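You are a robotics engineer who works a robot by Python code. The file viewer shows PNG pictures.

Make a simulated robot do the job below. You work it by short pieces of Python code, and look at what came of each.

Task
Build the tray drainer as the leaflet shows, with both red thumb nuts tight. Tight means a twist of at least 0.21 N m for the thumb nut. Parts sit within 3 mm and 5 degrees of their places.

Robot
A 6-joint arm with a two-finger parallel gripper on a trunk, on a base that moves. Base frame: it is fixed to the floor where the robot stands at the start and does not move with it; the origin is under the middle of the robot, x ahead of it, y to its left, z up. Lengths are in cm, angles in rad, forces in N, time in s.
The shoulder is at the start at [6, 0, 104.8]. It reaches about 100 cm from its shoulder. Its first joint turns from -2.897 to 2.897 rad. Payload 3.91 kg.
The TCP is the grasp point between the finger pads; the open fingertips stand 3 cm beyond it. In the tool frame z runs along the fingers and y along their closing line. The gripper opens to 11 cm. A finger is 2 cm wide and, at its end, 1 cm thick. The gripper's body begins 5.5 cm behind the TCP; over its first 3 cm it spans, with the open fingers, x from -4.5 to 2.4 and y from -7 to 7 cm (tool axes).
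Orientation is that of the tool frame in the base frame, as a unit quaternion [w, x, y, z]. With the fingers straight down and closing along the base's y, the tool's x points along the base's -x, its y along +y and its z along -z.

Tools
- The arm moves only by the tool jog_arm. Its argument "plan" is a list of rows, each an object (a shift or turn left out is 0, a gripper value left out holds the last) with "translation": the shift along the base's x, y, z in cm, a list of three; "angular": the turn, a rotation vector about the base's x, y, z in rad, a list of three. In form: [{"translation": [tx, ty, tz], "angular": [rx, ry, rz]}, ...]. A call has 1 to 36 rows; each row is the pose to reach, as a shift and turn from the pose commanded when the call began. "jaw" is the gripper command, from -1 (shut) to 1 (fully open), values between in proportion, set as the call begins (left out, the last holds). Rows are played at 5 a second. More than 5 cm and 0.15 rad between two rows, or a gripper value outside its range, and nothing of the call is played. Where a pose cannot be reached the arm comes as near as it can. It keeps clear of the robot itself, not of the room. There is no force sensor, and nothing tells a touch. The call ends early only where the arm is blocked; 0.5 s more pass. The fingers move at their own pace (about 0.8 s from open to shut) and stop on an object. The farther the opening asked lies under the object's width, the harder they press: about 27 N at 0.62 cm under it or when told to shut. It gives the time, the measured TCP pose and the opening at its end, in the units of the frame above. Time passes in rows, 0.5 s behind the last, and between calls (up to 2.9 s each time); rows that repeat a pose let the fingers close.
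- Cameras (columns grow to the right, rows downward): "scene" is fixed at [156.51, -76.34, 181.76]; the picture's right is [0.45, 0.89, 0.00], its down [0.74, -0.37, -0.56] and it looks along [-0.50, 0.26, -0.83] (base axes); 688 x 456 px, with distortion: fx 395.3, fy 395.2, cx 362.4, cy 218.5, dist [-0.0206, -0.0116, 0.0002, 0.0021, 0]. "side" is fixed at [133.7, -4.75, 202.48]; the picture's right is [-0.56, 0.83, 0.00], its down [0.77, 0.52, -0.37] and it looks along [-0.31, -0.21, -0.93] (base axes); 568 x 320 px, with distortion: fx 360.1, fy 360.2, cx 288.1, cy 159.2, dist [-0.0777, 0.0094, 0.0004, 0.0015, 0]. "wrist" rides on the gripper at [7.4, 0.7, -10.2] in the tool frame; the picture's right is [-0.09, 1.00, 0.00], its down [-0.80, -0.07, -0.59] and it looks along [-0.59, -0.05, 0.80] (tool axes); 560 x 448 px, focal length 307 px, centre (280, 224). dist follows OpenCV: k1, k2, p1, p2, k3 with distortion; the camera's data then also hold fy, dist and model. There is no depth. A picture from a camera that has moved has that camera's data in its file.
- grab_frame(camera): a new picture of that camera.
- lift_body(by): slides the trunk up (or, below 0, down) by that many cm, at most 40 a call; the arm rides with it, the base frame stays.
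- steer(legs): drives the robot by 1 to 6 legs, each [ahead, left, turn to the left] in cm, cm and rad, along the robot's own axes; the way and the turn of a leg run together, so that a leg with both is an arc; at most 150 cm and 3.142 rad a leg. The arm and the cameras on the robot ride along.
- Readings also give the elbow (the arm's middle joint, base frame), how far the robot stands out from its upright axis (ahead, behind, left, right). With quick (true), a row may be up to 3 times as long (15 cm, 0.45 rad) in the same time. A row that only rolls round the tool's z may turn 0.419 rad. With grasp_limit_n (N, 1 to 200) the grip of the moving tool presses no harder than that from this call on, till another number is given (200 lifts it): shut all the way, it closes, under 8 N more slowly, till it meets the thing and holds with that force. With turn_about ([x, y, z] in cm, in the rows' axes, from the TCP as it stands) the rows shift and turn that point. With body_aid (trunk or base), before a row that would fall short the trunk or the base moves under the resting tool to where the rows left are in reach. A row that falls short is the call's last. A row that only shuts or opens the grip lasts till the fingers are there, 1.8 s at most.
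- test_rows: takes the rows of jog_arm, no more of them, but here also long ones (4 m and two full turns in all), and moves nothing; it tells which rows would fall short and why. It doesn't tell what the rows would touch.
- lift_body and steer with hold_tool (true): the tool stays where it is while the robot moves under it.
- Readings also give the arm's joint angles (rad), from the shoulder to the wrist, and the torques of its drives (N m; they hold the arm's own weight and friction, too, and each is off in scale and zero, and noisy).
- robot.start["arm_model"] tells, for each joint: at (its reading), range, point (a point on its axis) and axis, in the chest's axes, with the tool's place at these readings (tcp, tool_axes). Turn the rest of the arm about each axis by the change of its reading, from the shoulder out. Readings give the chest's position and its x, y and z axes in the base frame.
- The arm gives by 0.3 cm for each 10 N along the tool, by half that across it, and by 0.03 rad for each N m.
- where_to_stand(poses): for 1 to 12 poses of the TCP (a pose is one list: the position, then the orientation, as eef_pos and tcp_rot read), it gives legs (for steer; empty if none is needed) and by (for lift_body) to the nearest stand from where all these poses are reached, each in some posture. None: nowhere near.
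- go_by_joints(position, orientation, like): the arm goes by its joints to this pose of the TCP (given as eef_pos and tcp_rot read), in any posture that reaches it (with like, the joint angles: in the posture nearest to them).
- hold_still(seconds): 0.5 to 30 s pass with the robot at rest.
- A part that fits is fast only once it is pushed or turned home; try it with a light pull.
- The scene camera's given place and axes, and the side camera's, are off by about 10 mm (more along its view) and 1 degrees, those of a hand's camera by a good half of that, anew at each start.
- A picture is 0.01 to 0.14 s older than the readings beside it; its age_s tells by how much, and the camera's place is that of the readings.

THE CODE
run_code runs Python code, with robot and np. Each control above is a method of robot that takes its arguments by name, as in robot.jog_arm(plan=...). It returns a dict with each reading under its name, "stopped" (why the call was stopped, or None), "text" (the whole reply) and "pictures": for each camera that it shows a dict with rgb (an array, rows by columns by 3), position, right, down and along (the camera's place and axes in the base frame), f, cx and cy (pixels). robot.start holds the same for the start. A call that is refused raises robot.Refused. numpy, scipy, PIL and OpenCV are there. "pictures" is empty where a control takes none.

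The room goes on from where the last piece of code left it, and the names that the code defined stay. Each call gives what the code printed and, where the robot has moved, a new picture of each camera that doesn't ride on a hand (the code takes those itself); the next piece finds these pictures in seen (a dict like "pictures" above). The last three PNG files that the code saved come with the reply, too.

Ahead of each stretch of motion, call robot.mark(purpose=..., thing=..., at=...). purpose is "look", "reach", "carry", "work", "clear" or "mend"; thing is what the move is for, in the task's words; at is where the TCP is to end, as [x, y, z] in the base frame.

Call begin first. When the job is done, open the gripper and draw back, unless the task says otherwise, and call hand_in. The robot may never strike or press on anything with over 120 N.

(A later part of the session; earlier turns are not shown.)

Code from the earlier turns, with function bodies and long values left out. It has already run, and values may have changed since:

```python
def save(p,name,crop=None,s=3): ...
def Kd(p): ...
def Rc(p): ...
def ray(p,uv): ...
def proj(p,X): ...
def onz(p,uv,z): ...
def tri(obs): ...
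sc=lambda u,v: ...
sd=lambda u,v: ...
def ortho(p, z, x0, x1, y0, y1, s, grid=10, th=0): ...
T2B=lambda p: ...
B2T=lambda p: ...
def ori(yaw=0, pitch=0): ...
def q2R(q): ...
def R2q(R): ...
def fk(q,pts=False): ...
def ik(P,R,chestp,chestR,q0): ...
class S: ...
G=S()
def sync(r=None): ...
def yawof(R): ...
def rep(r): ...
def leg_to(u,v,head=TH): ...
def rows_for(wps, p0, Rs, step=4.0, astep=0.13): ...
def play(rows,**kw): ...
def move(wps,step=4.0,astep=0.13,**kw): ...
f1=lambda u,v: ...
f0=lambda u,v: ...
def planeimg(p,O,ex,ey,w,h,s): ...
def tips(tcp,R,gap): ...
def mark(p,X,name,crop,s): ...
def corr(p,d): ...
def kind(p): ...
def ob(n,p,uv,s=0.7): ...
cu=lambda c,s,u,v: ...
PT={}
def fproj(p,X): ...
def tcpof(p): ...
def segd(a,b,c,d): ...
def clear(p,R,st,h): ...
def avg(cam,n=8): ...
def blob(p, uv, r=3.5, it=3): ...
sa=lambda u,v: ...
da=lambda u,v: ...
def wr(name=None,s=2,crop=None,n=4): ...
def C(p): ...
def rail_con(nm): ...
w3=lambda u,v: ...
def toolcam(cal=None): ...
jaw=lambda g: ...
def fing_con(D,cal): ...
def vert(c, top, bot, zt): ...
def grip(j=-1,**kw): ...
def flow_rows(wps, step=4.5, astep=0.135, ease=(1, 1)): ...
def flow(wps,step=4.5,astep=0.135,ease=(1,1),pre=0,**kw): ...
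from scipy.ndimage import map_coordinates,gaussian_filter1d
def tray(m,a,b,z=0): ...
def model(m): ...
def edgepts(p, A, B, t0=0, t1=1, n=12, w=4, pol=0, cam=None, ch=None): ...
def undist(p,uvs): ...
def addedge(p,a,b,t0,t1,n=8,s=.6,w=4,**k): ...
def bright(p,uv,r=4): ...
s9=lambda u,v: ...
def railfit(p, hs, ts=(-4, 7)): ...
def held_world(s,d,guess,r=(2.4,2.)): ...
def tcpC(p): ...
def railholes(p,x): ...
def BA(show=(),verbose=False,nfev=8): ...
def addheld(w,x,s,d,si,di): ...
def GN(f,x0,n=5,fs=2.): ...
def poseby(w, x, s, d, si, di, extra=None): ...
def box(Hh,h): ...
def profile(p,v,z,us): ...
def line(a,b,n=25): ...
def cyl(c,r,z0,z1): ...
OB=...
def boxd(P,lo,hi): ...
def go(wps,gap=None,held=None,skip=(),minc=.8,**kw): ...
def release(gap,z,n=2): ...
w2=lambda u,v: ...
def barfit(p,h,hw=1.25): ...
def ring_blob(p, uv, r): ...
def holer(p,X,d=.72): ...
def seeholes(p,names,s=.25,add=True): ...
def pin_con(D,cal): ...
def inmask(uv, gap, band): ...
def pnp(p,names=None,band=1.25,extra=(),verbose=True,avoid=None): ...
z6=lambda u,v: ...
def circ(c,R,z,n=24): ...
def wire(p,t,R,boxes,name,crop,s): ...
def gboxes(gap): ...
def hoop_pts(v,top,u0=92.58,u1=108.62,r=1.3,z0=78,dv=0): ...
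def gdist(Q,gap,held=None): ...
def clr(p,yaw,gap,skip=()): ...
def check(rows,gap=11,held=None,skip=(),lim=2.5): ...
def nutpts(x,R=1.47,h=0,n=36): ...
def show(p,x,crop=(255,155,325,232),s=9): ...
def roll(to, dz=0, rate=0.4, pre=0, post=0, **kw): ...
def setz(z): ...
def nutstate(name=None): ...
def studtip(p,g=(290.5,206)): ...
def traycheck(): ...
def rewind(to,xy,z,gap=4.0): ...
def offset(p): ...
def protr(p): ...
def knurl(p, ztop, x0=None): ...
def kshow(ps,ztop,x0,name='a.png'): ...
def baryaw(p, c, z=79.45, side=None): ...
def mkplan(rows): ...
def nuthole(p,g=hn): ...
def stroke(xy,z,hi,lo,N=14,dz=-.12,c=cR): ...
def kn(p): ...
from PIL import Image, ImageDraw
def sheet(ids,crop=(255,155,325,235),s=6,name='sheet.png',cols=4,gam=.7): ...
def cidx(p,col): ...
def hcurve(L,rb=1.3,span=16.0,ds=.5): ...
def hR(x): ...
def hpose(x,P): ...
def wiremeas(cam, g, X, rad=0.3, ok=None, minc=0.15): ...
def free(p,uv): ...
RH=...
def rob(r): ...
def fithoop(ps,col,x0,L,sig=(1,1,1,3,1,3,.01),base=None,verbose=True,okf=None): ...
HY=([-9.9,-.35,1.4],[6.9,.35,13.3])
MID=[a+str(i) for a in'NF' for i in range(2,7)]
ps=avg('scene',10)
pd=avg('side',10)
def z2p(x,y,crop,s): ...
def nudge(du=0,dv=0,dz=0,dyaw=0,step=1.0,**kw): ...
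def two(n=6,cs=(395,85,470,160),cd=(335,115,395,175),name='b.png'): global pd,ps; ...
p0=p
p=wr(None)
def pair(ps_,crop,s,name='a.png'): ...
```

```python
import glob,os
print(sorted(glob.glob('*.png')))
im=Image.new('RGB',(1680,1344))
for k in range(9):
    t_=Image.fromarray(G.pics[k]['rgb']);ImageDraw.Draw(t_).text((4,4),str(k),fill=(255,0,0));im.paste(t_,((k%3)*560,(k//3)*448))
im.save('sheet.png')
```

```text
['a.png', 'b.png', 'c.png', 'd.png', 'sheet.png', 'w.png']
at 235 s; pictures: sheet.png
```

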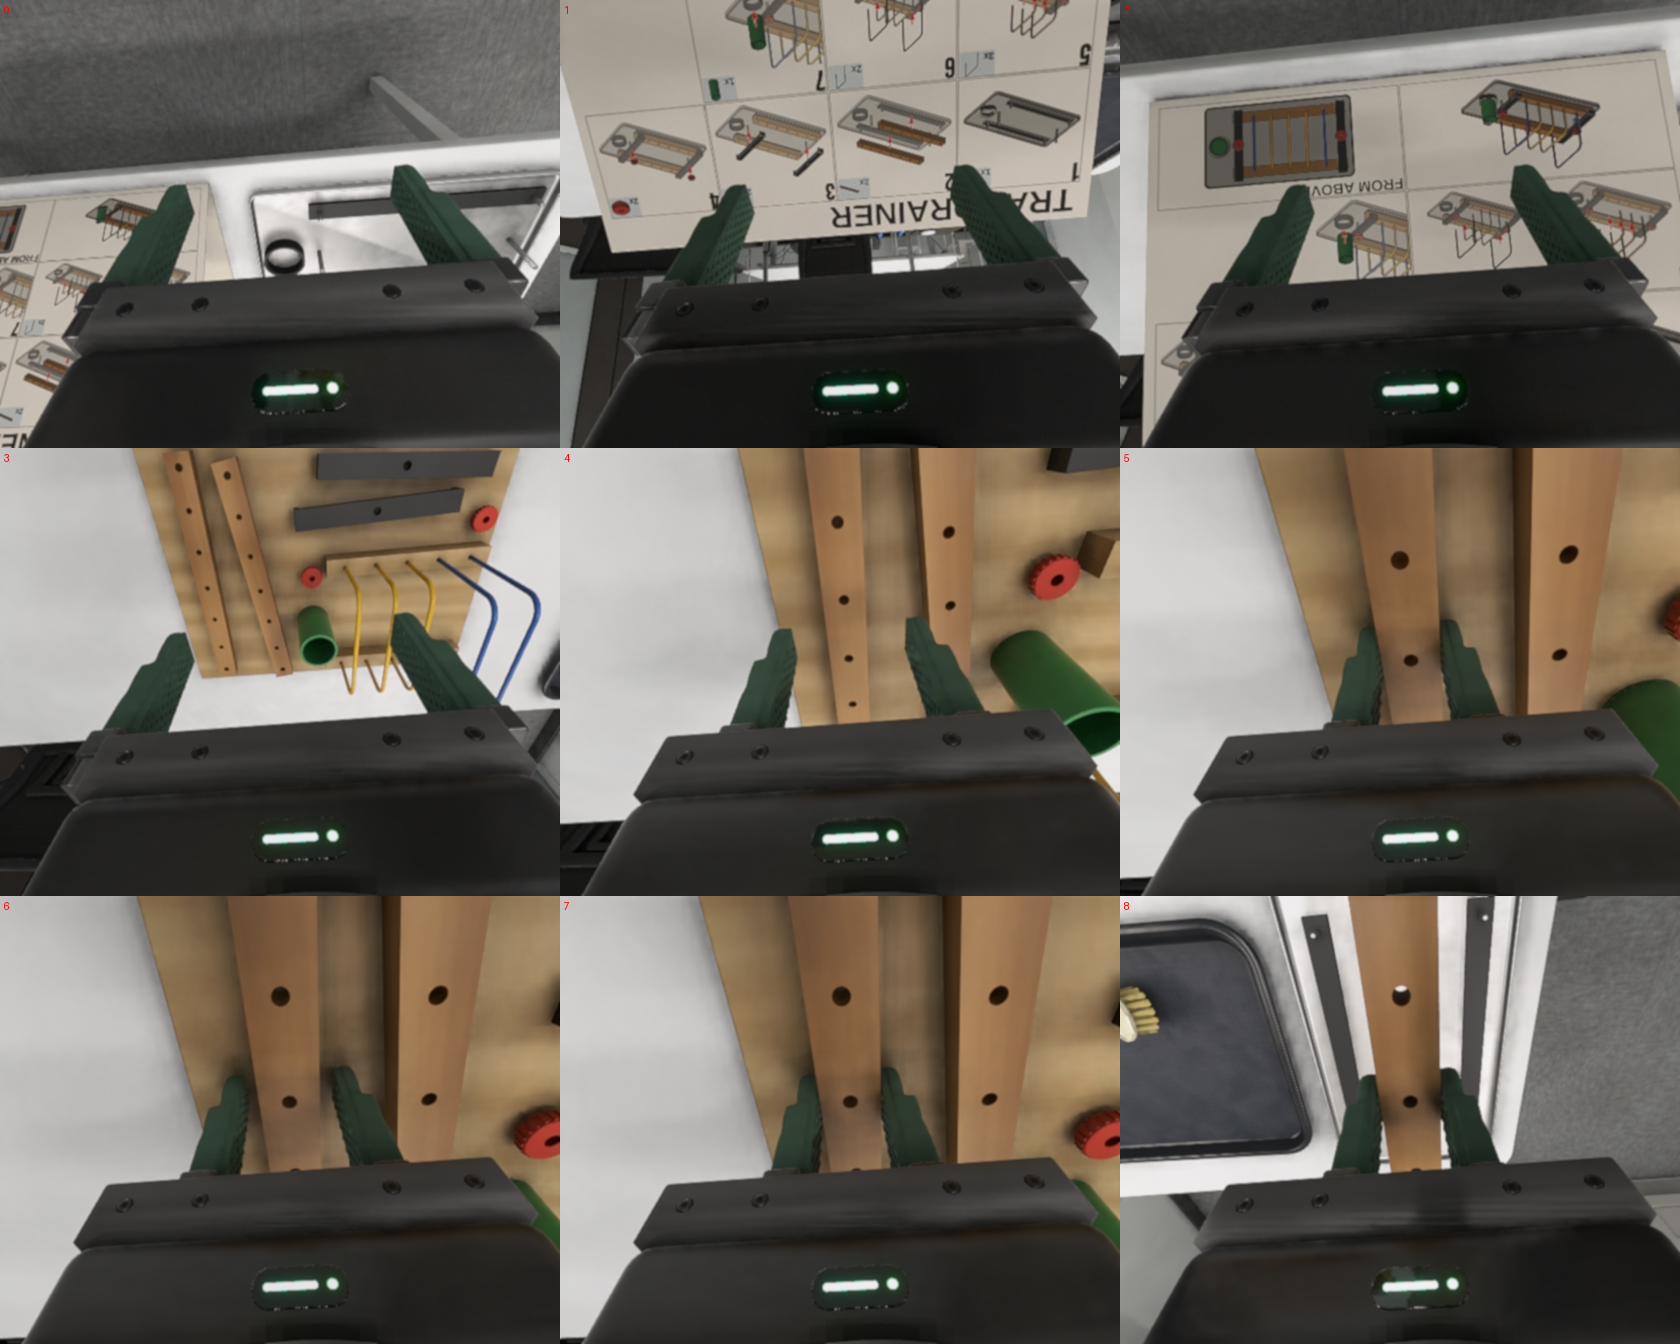

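```python
NB=['N2','N3','N4','N6','F2','F3']
r=nudge(0,0,-.4,step=.4)
p1=wr(None);t,R=pnp(p1,names=NB,band=.3)
r=nudge(0,0,1.4,step=.7)
p2=wr(None);t,R=pnp(p2,names=NB,band=.3)
pair([p,p1,p2],(240,10,330,280),4)
```

```text
t 235.2 TCP(T) [ 66.73 -29.12  88.87] cmd [ 66.5  -29.17  88.1 ] yaw -0.2 zaxis [0.005, 0.005, -1.0] gap 0.49 stop None
   q [-1.072, 0.857, 0.0, 1.429, -0.002, 0.848, 1.082] tq [-1.19, -12.66, -0.94, 0.08, 0.6, 0.4, 0.06]
pic 79 tcp from pic [ 66.7  -29.04  88.82] yaw -0.13 [0.0035, 0.0053, -1.0]
pnp {'N2': 0.2, 'N3': 0.1, 'N4': 0.1, 'N6': 0.3, 'F2': 0.2, 'F3': 0.3} corr [ 0.02 -0.11 -0.23] [-0.14  0.03 -0.07]
  tcp [ 66.5  -29.    88.95] cmd [ 66.5  -29.17  88.1 ] yaw -0.06 [0.0059, 0.0047, -1.0]
t 236.2 TCP(T) [ 66.51 -29.24  89.38] cmd [ 66.5  -29.17  89.5 ] yaw -0.2 zaxis [0.004, -0.003, -1.0] gap 0.49 stop None
   q [-1.073, 0.843, 0.0, 1.435, -0.003, 0.862, 1.084] tq [0.42, -22.01, -1.07, -6.13, -0.53, 0.22, 0.0]
pic 80 tcp from pic [ 66.48 -29.23  89.41] yaw -0.19 [0.0038, -0.0024, -1.0]
pnp {'N2': 0.2, 'N3': 0.1, 'N4': 0.1, 'N6': 0.3, 'F2': 0.2, 'F3': 0.3} corr [ 0.05 -0.11 -0.08] [-0.1   0.13 -0.08]
  tcp [ 66.37 -29.14  89.43] cmd [ 66.5  -29.17  89.5 ] yaw -0.05 [0.0057, -0.0016, -1.0]
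at 236 s; pictures: scene, side, a.png
```

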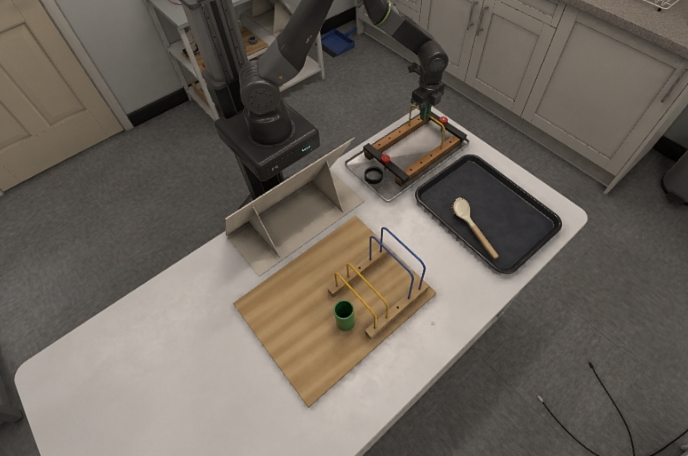

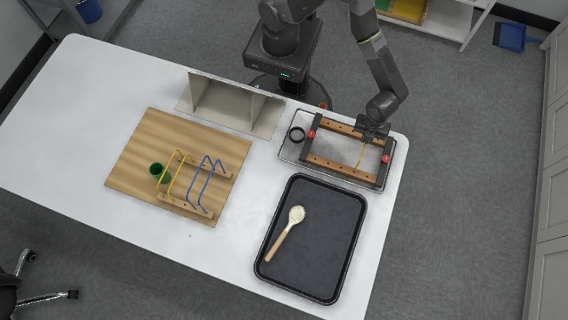

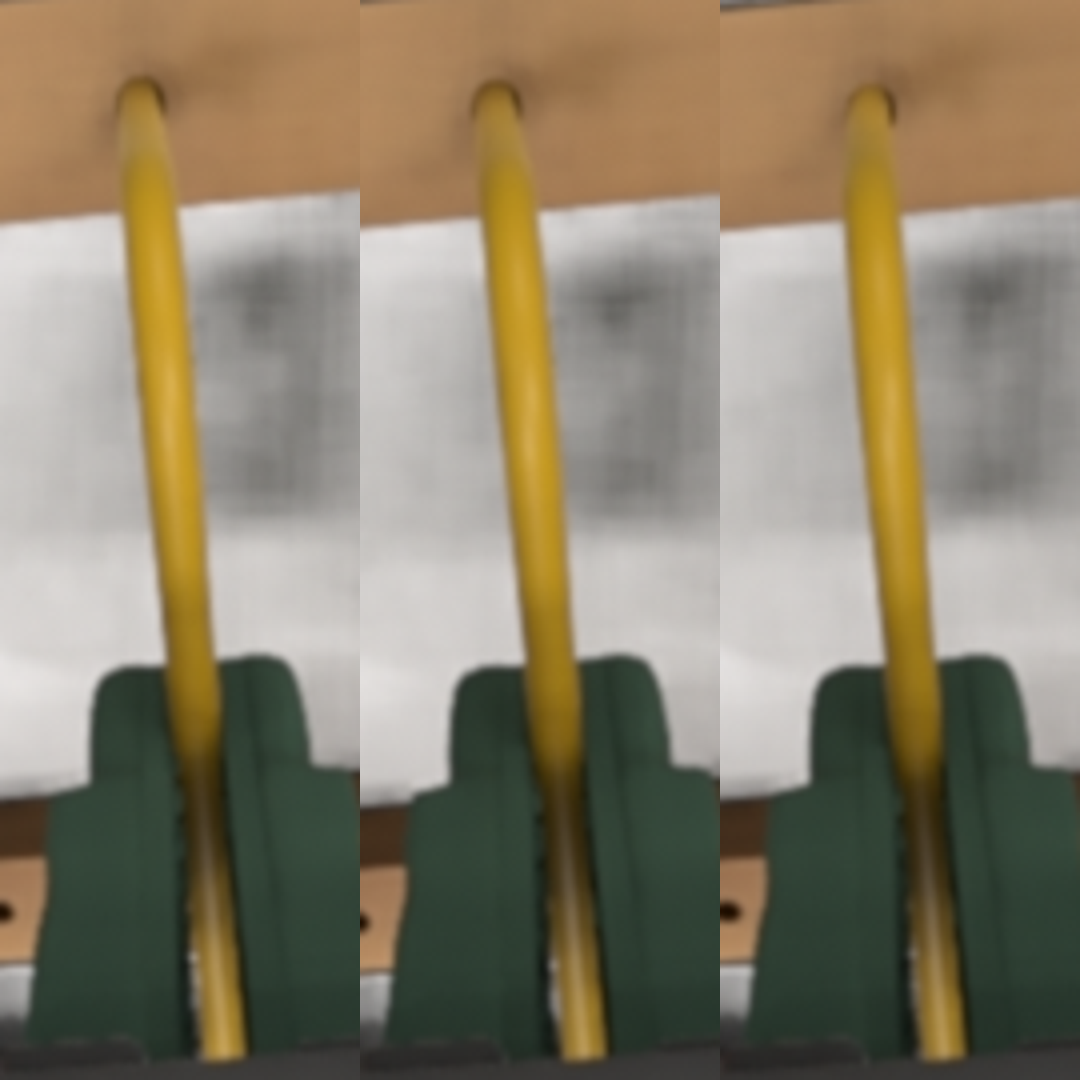

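```python
r=nudge(.03,0,-.8,step=.4)
p3=wr(None);t,R=pnp(p3,names=NB,band=.3)
def placed(k,i,top):
    n,f=PT['N%d'%i],PT['F%d'%i];OB[k]=hoop_pts(n[1],top,n[0],f[0],r=2.2,dv=f[1]-n[1])
placed('P5',5,87.55)
robot.mark(purpose='clear',thing='first yellow hoop',at=[float(x) for x in T2B([66.6,-29.3,93])])
release(2.6,89.0,n=1)
robot.mark(purpose='reach',thing='second yellow hoop',at=[float(x) for x in T2B([98.9,-86.5,92])])
r=go([(66.55,-29.2,92.5,-.3),(74,-41,97,-.3),(90,-68,98.8,-.3),(97.5,-82.5,97.5,-.3),(98.9,-86.5,91.5,-.3)],gap=2.6,minc=.7)
p=wr('w.png',2)
two(cs=(385,85,470,170),cd=(325,110,395,180))
x,X=fithoop([p],'Y',[100.55,-86.42,87.3,-.3,0,0,2.2],8.7,sig=(.3,.3,.05,.4,.1,1.5,.01),base=RH['Y2'])
x,X=fithoop([ps,pd],'Y',[68.1,-29.2,87.5,-.3,0,0,2.2],9,sig=(.1,.1,.5,.3,1,1.5,.01))
```

```text
t 237.2 TCP(T) [ 66.67 -29.11  88.91] cmd [ 66.53 -29.17  88.7 ] yaw -0.2 zaxis [-0.002, 0.0, -1.0] gap 0.49 stop None
   q [-1.072, 0.857, 0.0, 1.426, 0.003, 0.859, 1.079] tq [-0.7, -19.37, -0.78, -4.55, -0.35, 0.09, 0.03]
pic 81 tcp from pic [ 66.58 -28.92  88.85] yaw -0.17 [-0.004, -0.0001, -1.0]
pnp {'N2': 0.4, 'N3': 0.1, 'N4': 0.1, 'N6': 0.3, 'F2': 0.2, 'F3': 0.4} corr [-0.05 -0.09 -0.13] [-0.17 -0.   -0.09]
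  tcp [ 66.46 -28.96  88.92] cmd [ 66.53 -29.17  88.7 ] yaw -0.10 [-0.0012, -0.0013, -1.0]
t 237.9 TCP(T) [ 66.57 -29.16  88.97] cmd [ 66.53 -29.17  89.  ] yaw -0.2 zaxis [-0.002, -0.002, -1.0] gap 2.56 stop None
   q [-1.073, 0.853, 0.0, 1.428, 0.002, 0.859, 1.08] tq [0.61, -21.93, -1.1, -5.98, -0.69, 0.07, -0.01]
rows 18 near: {('P5', 'f1'): (1.0, 0), ('P5', 'f2'): (1.0, 0), ('P5', 'f2u'): (2.5, 0), ('B2', 'f1'): (2.4, 15), ('Y2', 'f2'): (1.6, 17), ('Y2', 'f1'): (1.5, 17), ('Y3', 'f2'): (2.0, 17)}
t 242.6 TCP(T) [ 99.3  -86.42  91.51] cmd [ 98.9 -86.5  91.5] yaw -0.2 zaxis [-0.0, -0.002, -1.0] gap 2.56 stop None
   q [0.113, 1.012, 0.0, 0.99, -0.002, 1.136, -0.103] tq [0.43, -26.6, -1.05, -7.52, -1.04, -0.06, 0.11]
pic 82 tcp from pic [ 99.25 -86.4   91.46] yaw -0.13 [-0.0027, -0.002, -1.0]
Y centre [100.52 -86.35  87.3 ] yaw,pitch,lean,rb [-0.28 -0.   -0.47  2.2 ] n [52] rms 0.27 w [0.51]
Y centre [ 68.08 -29.18  87.89] yaw,pitch,lean,rb [-0.24  0.16 -0.28  2.2 ] n [46, 34] rms 0.16 w [1.06, 1.09]
at 243 s; pictures: scene, side, w.png, b.png
```

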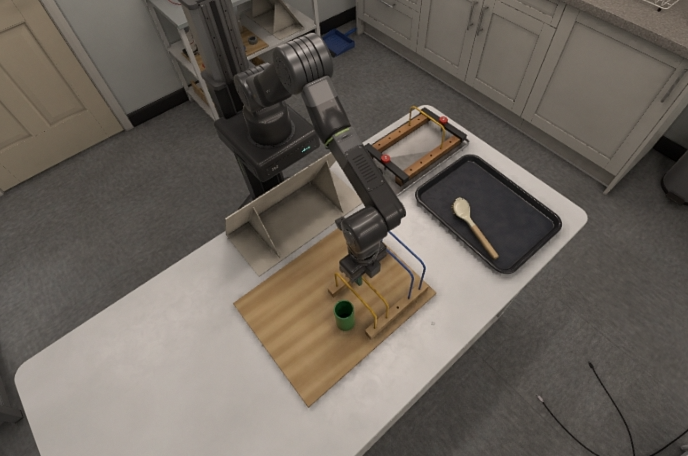

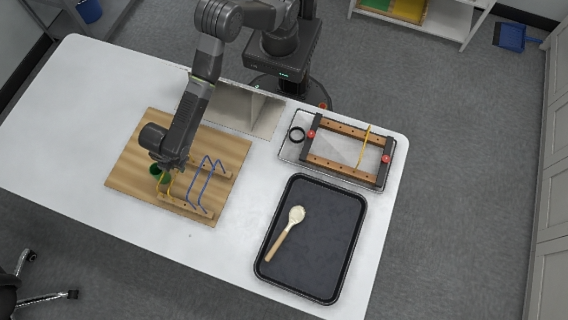

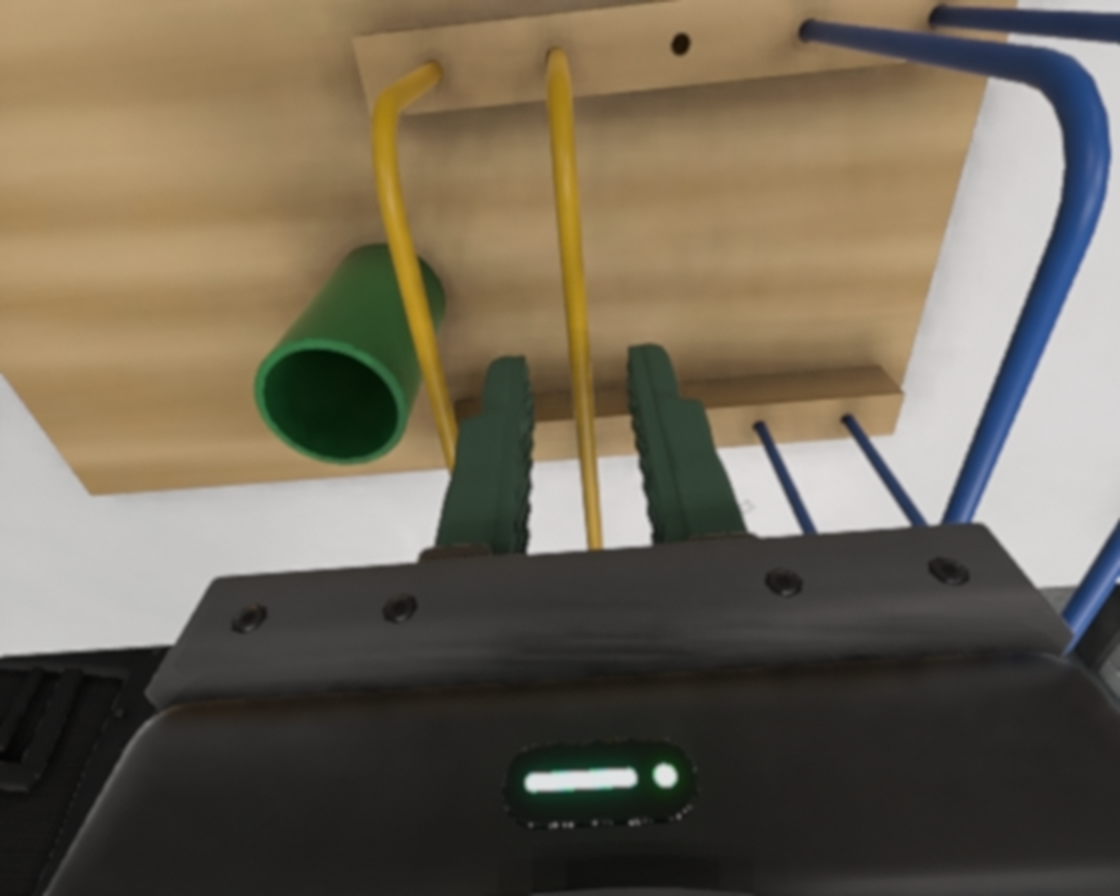

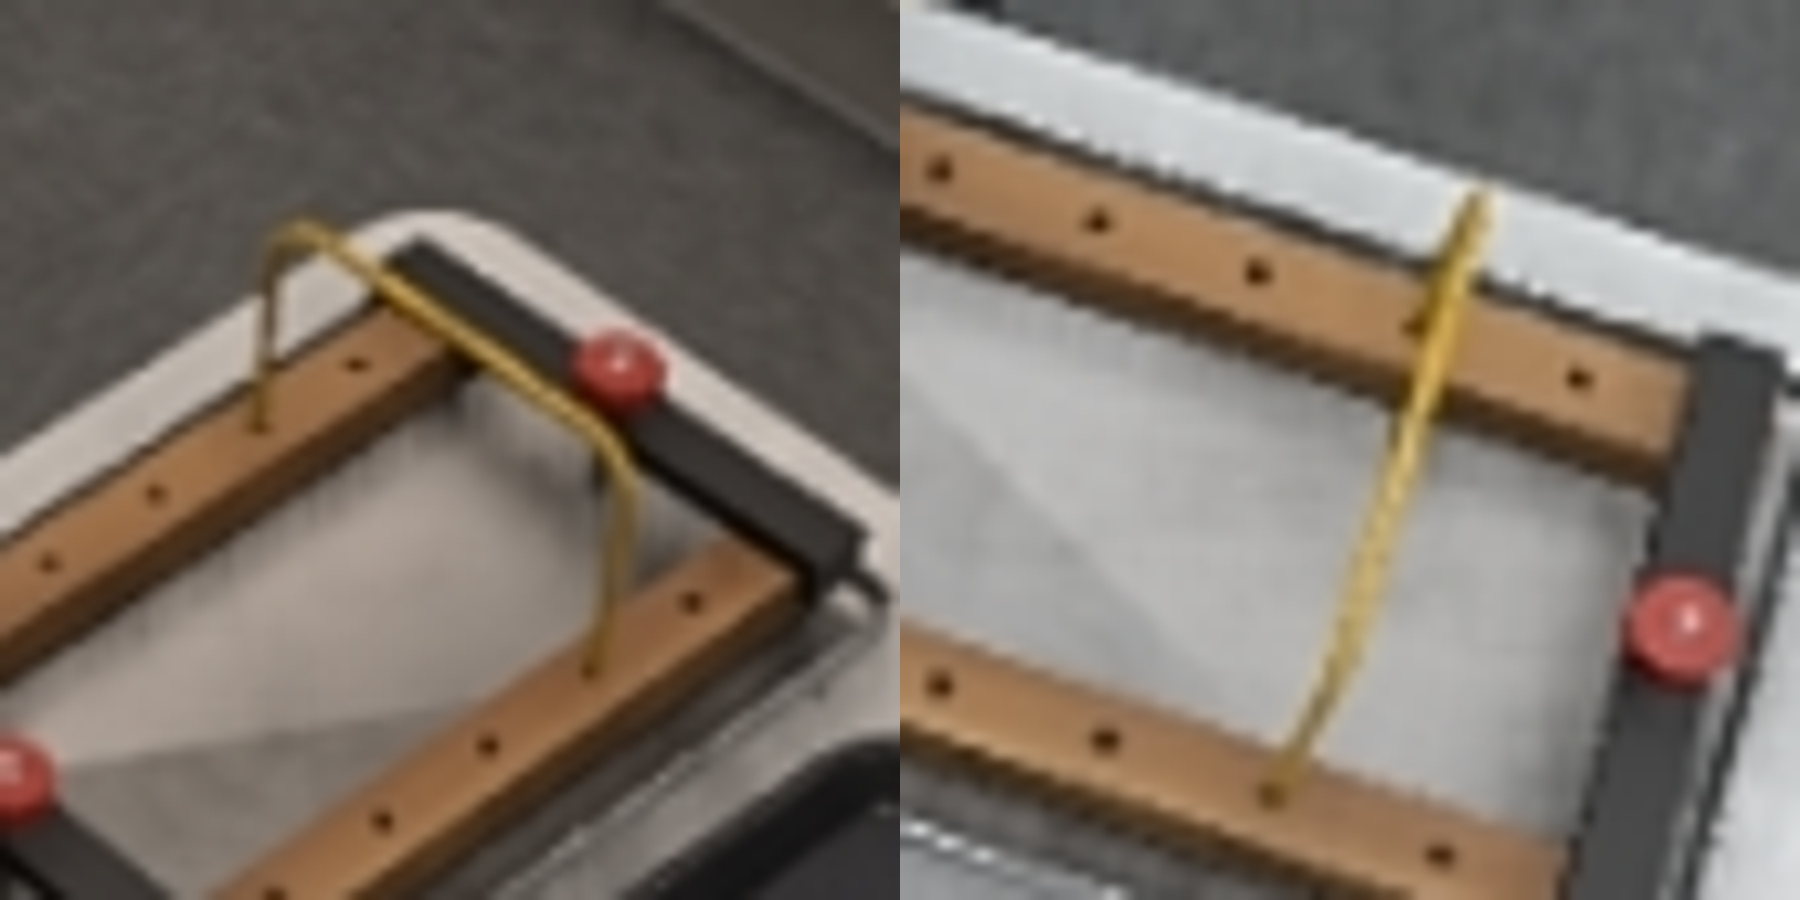

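```python
def take(k,name,v,z,u=98.85):
    robot.mark(purpose='reach',thing=name,at=[float(x) for x in T2B([u,v,z])])
    go([(u,v,z,-.3)],gap=G.r['finger_gap'],skip=(k,),step=3,ease=(0,1),minc=.3)
    r=grip(grasp_limit_n=26);assert .35<r['finger_gap']<.7
    del OB[k]
    return wr(None)
pg=take('Y2','second yellow hoop',-86.48,89.0)
robot.mark(purpose='carry',thing='second yellow hoop',at=[float(x) for x in T2B([66.42,-34.22,92.3])])
r=go([(98.85,-86.48,93,-.3),(98.6,-86.2,102,-.3),(96,-81,108.3,-.3),(89,-69,108,-.3),(75,-46,102,-.3),(67,-35.4,96.5,-.3),(66.42,-34.25,92.3,-.3)],held=HY,skip=('rack',),minc=.7)
def tipview(i,z=None):
    global p,t,R
    p=wr(None)
    near=[n for n in MID if n not in USED and n[1]!=str(i)]
    t,R=pnp(p,names=near,band=.3)
    save(p,'a.png',(245,5,310,75),14)
    print('hole at',(fproj(C(p),T2B(PT['N%d'%i]))-[245,5]+.5)*14)
USED=['N5','F5','N6','F6']
tipview(4);two(cs=(385,85,470,170),cd=(325,110,395,180))
```

```text
rows 2 near: {('Y3', 'f2'): (1.6, 0), ('Y3', 'f2u'): (1.9, 1)}
t 243.4 TCP(T) [ 99.12 -86.46  88.96] cmd [ 98.85 -86.48  89.  ] yaw -0.2 zaxis [-0.0, -0.002, -1.0] gap 2.56 stop None
   q [0.113, 1.045, 0.0, 1.005, -0.002, 1.089, -0.103] tq [-0.15, -26.25, -1.07, -7.31, -0.95, -0.06, 0.08]
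t 244.1 TCP(T) [ 99.18 -86.46  89.08] cmd [ 98.85 -86.48  89.  ] yaw -0.2 zaxis [-0.002, -0.002, -1.0] gap 0.48 stop None
   q [0.113, 1.044, 0.0, 1.007, -0.002, 1.091, -0.103] tq [0.42, -26.44, -0.96, -7.42, -0.94, 0.0, 0.13]
pic 83 tcp from pic [ 99.09 -86.4   89.06] yaw -0.19 [-0.0022, 0.001, -1.0]
rows 20 near: {('B2', 'held'): (2.4, 6), ('B1', 'held'): (2.3, 7)}
t 249.2 TCP(T) [ 66.62 -34.22  92.56] cmd [ 66.42 -34.25  92.3 ] yaw -0.2 zaxis [-0.002, -0.002, -1.0] gap 0.48 stop None
   q [-1.026, 0.728, 0.0, 1.552, 0.0, 0.864, 1.035] tq [0.33, -20.35, -0.95, -6.0, -0.83, 0.04, 0.04]
pic 84 tcp from pic [ 66.41 -34.18  92.42] yaw -0.22 [-0.0028, -0.0035, -1.0]
pnp {'N2': 0.1, 'N3': 0.2, 'F2': 0.3} corr [ 0.1  -0.02 -0.11] [-0.02  0.05  0.03]
  tcp [ 66.34 -34.06  92.5 ] cmd [ 66.42 -34.25  92.3 ] yaw -0.21 [-0.0025, -0.0026, -1.0]
hole at [444.95 412.78]
at 249 s; pictures: scene, side, a.png, b.png
```

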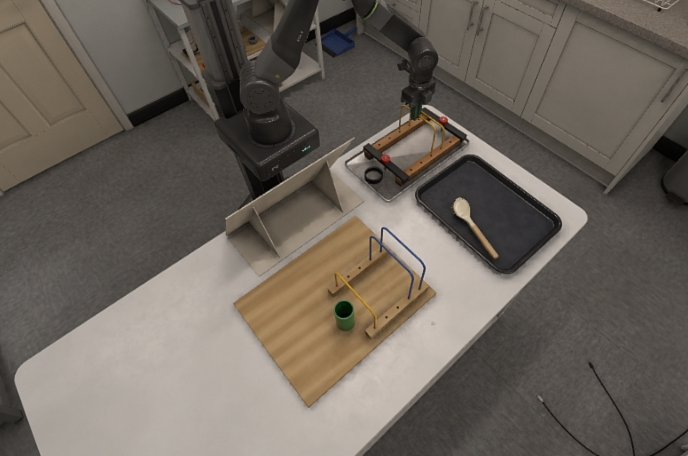

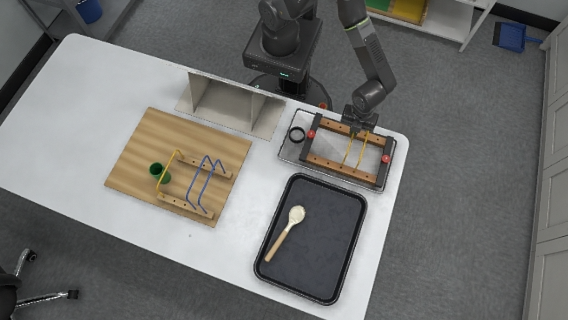

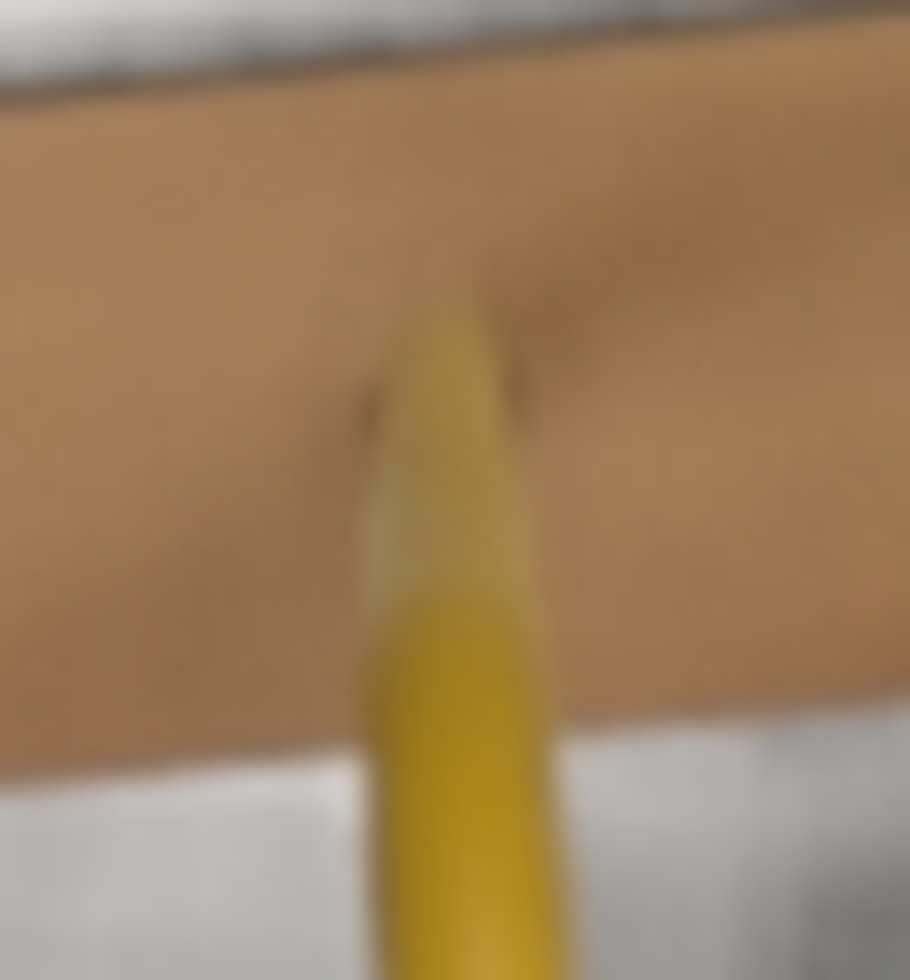

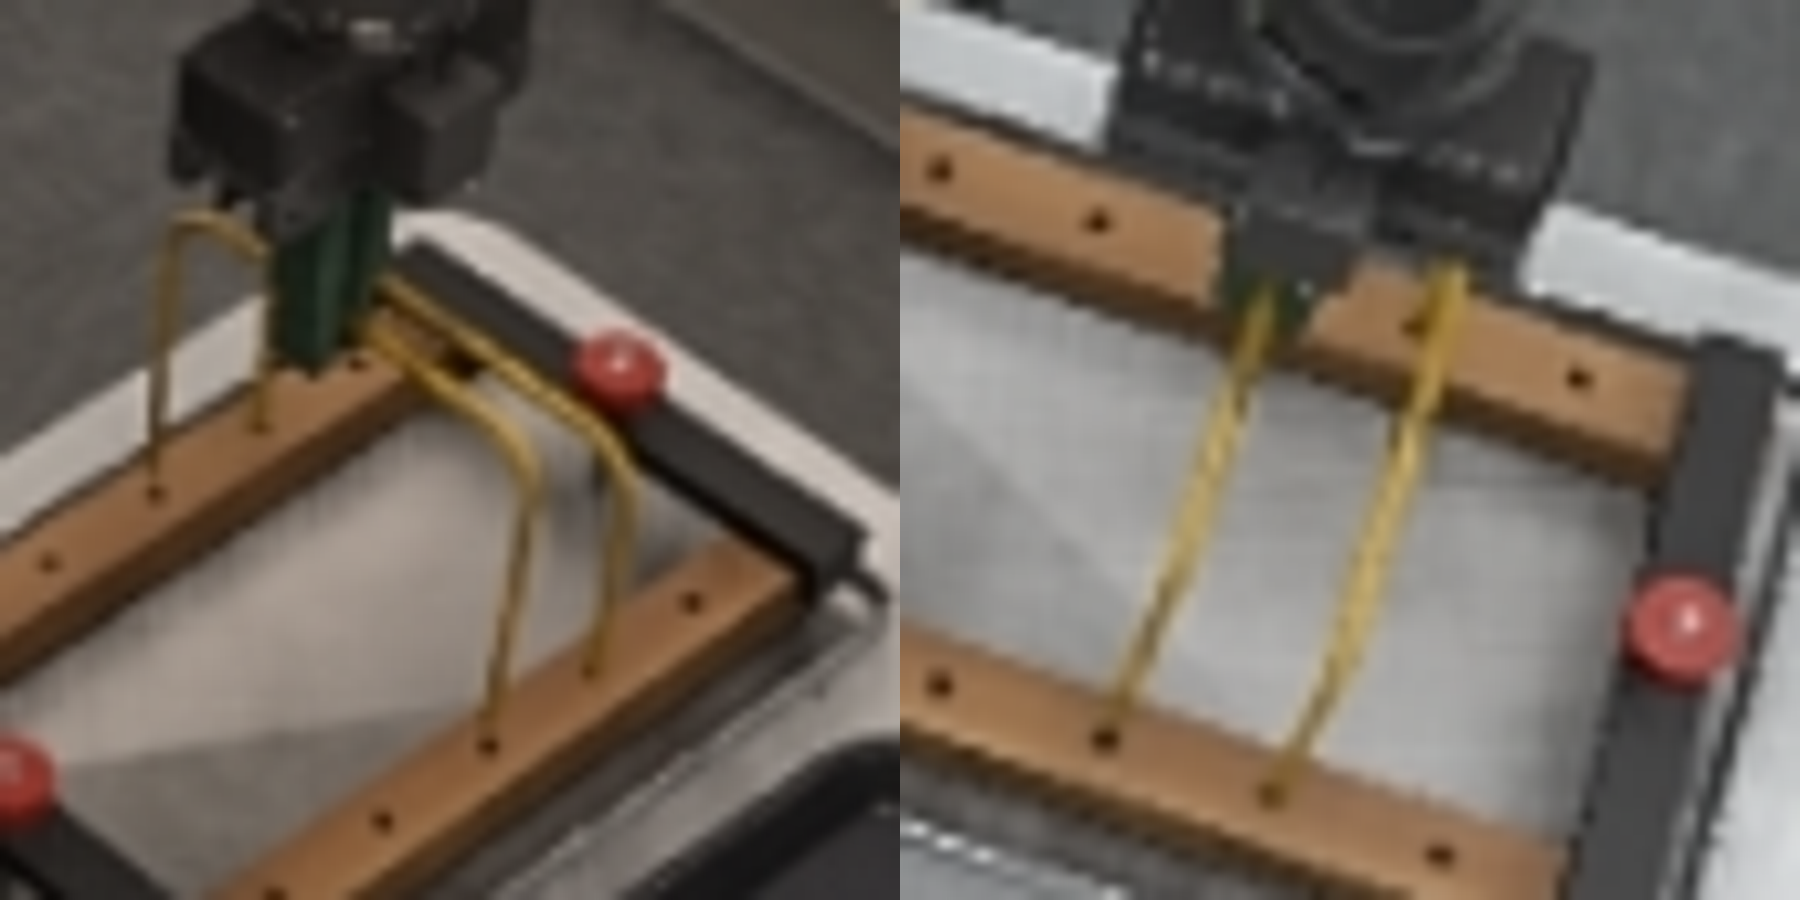

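```python
def enh(p,crop=(245,5,310,75),s=14,col='Y'):
    a=p['rgb'].astype('f4')+3
    g=(a[...,1]-a[...,2])/(a[...,0]) if col=='Y' else a[...,2]/a[...,0]
    g=g[crop[1]:crop[3],crop[0]:crop[2]];lo,hi=np.percentile(g,5),np.percentile(g[:40],99)
    return Image.fromarray((np.clip((g-lo)/(hi-lo),0,1)*255).astype('u1')).resize((g.shape[1]*s,g.shape[0]*s),Image.BICUBIC)
im=Image.new('L',(1820,980));im.paste(enh(G.pics[73+1]),(0,0));im.paste(enh(p),(910,0));im.save('a.png')
def tipoff(i,x,y,Lt=13.25):
    X=B2T(onz(C(p),z2p(x,y,(245,5),14),t[2]-Lt));d=PT['N%d'%i]-X;print('tip',X,'to hole',d);return d
tipoff(4,443,357)
```

```text
tip [ 59.73 -34.14  79.25] to hole [ 0.32 -0.03 -1.  ]
at 249 s; pictures: a.png
```

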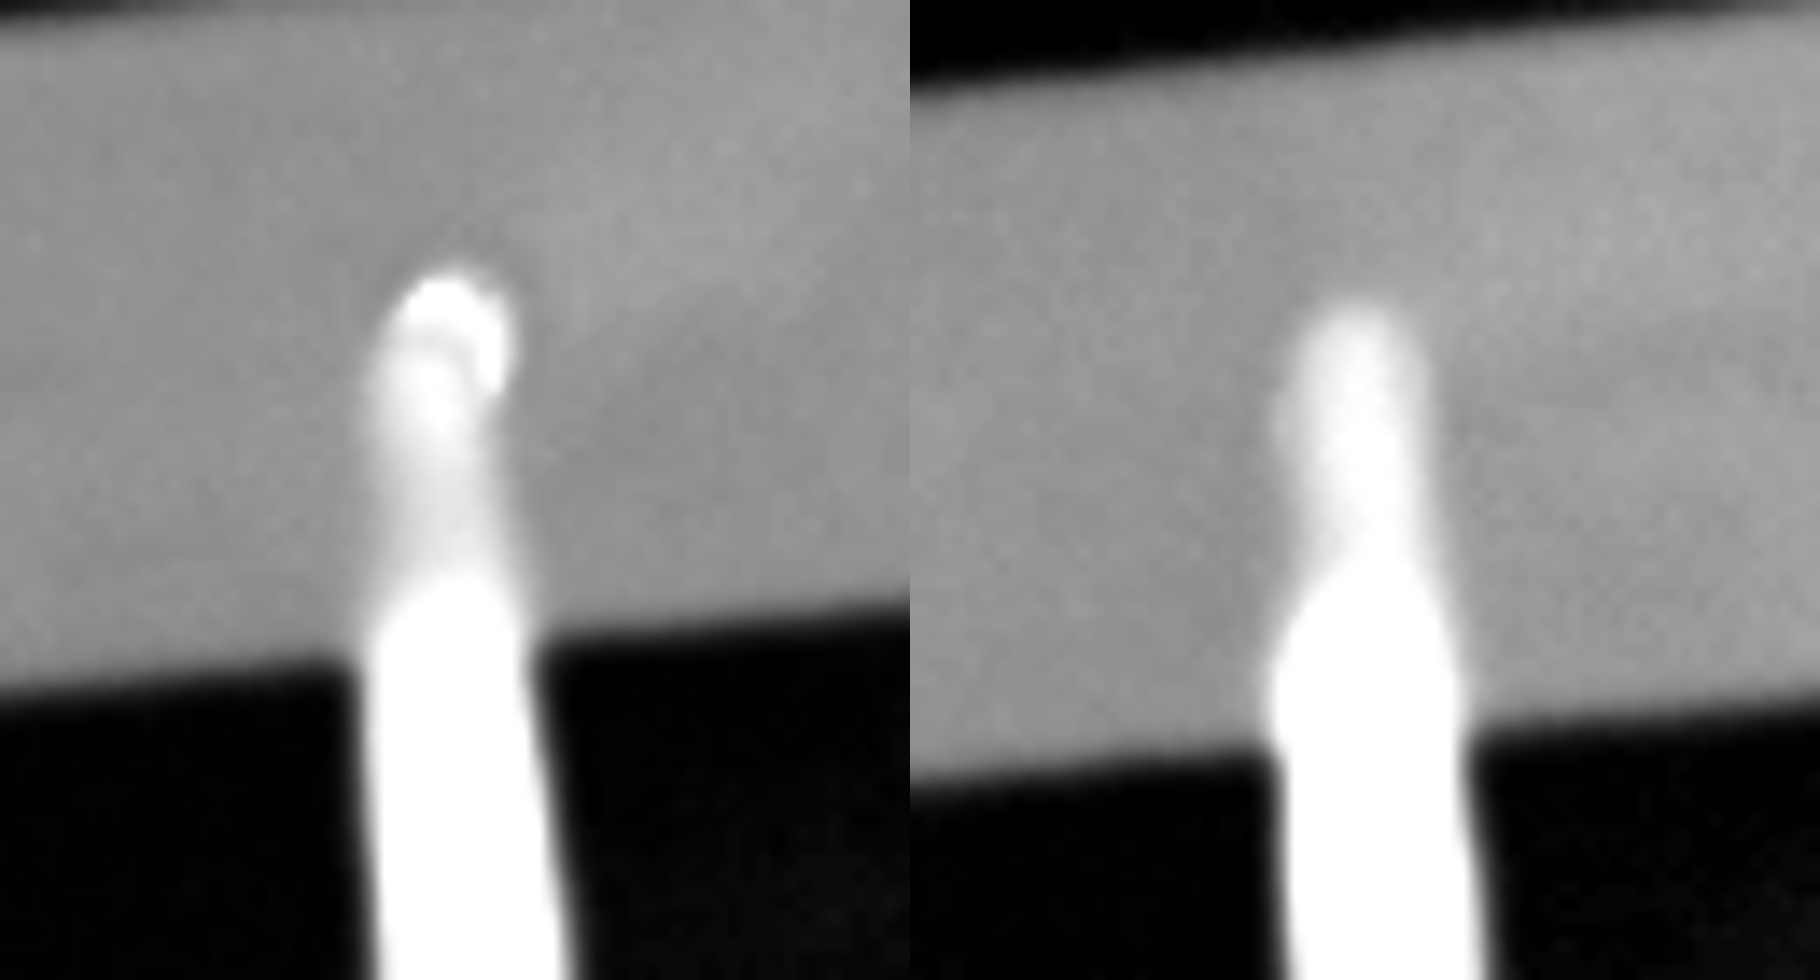

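```python
nudge(.27,-.04,-.55)
tipview(4)
```

```text
t 249.7 TCP(T) [ 66.85 -34.21  91.92] cmd [ 66.69 -34.29  91.75] yaw -0.2 zaxis [-0.002, -0.002, -1.0] gap 0.48 stop None
   q [-1.021, 0.74, 0.0, 1.552, 0.0, 0.852, 1.028] tq [0.3, -20.72, -1.16, -5.08, -0.8, -0.05, 0.05]
pic 85 tcp from pic [ 66.88 -34.17  91.92] yaw -0.17 [-0.0022, -0.0032, -1.0]
pnp {'N2': 0.2, 'N3': 0.3, 'F2': 0.2} corr [ 0.01 -0.15 -0.18] [ 0.05 -0.01  0.03]
  tcp [ 66.64 -34.13  91.97] cmd [ 66.69 -34.29  91.75] yaw -0.20 [-0.0031, -0.003, -1.0]
hole at [454.16 355.12]
at 250 s; pictures: scene, side, a.png
```

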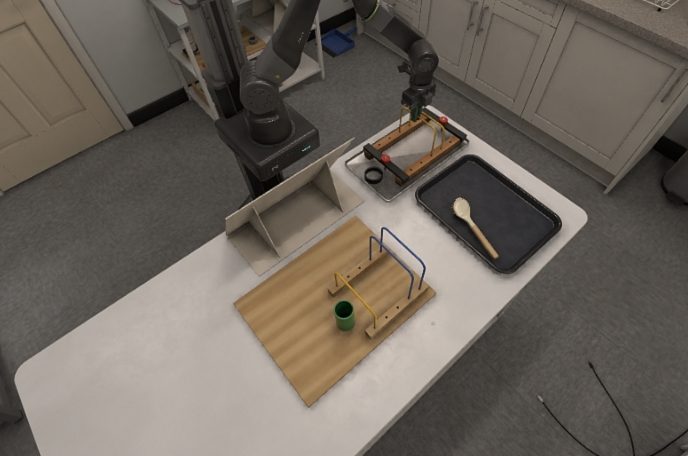

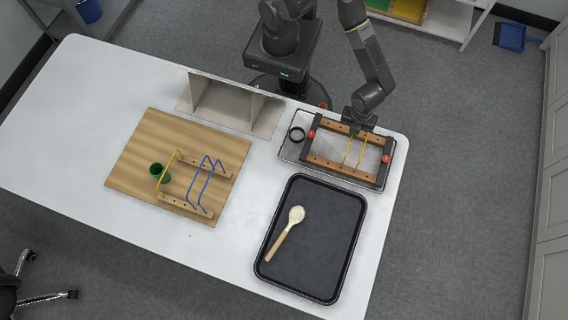

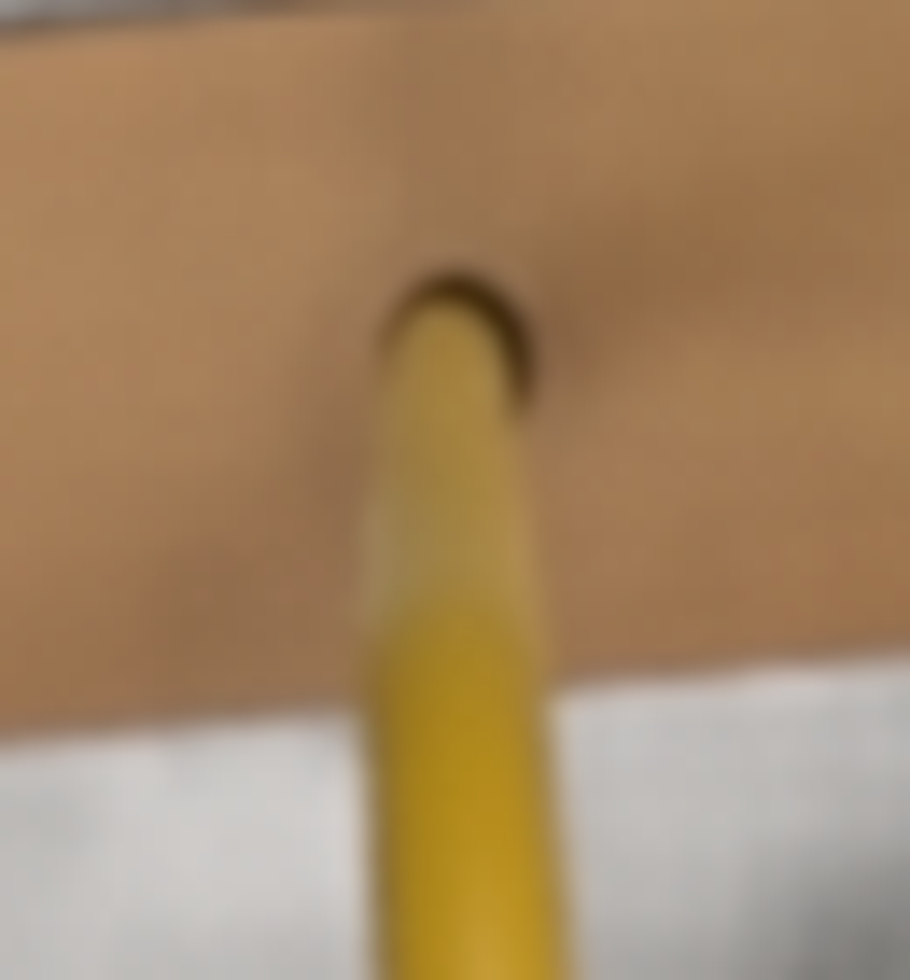

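```python
def wirediff(a,b):
    ys=np.arange(50,215);xs=(276.5+(ys-50)*(289-276.5)/140)
    f=lambda q:np.stack([map_coordinates(q['rgb'].astype('f4').mean(-1),[ys,xs+d],order=1) for d in(-2,0,2)])
    A,B=f(a),f(b);B=B*A.mean()/B.mean();return float(np.abs(A-B).mean())
print(wirediff(G.pics[75],G.pics[76]),wirediff(G.pics[76],G.pics[78]),wirediff(G.pics[78],G.pics[79]))
pa=p;tq0=G.r['joint torques'][1]
r=nudge(.03,.02,-1.25,step=.45)
tipview(4);d=wirediff(pa,p);print('diff',d,'load',r['joint torques'][1]-tq0)
if d<2.5 and r['joint torques'][1]-tq0<1.6:
    robot.mark(purpose='work',thing='second yellow hoop',at=[float(x) for x in T2B([66.7,-34.27,88.8])])
    r=nudge(0,0,-1.7,step=.6)
    tipview(4);print('diff',wirediff(pa,p),'load',r['joint torques'][1]-tq0)
two(cs=(385,85,470,170),cd=(325,110,395,180))
```

```text
0.7839782238006592 1.17793607711792 2.971147060394287
t 250.8 TCP(T) [ 66.87 -34.3   90.8 ] cmd [ 66.72 -34.27  90.5 ] yaw -0.2 zaxis [-0.002, -0.002, -1.0] gap 0.48 stop None
   q [-1.019, 0.761, 0.0, 1.557, 0.0, 0.824, 1.028] tq [0.16, -19.77, -0.86, -5.89, -0.87, 0.17, 0.08]
pic 86 tcp from pic [ 66.65 -34.17  90.66] yaw -0.17 [-0.0024, -0.002, -1.0]
pnp {'N2': 0.1, 'N3': 0.2, 'F2': 0.2} corr [-0.05  0.03 -0.05] [-0.08 -0.08 -0.02]
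  tcp [ 66.65 -34.23  90.73] cmd [ 66.72 -34.27  90.5 ] yaw -0.20 [-0.0012, -0.0033, -1.0]
hole at [473.97 367.18]
diff 1.0890856981277466 load 0.9499999999999993
t 251.7 TCP(T) [ 66.81 -34.28  89.23] cmd [ 66.72 -34.27  88.8 ] yaw -0.2 zaxis [-0.0, -0.002, -1.0] gap 0.48 stop None
   q [-1.019, 0.791, 0.0, 1.559, 0.0, 0.792, 1.03] tq [1.85, -16.68, -1.09, -3.63, -0.92, -0.49, 0.02]
pic 87 tcp from pic [ 66.71 -34.16  89.22] yaw -0.27 [-0.0011, -0.0018, -1.0]
pnp {'N2': 0.2, 'N3': 0.3, 'F2': 0.3} corr [ 0.04 -0.01 -0.13] [-0.04  0.04 -0.01]
  tcp [ 66.64 -34.1   89.32] cmd [ 66.72 -34.27  88.8 ] yaw -0.24 [-0.0004, -0.0014, -1.0]
hole at [439.98 402.98]
diff 1.3599861860275269 load 4.039999999999999
at 252 s; pictures: scene, side, a.png, b.png
```

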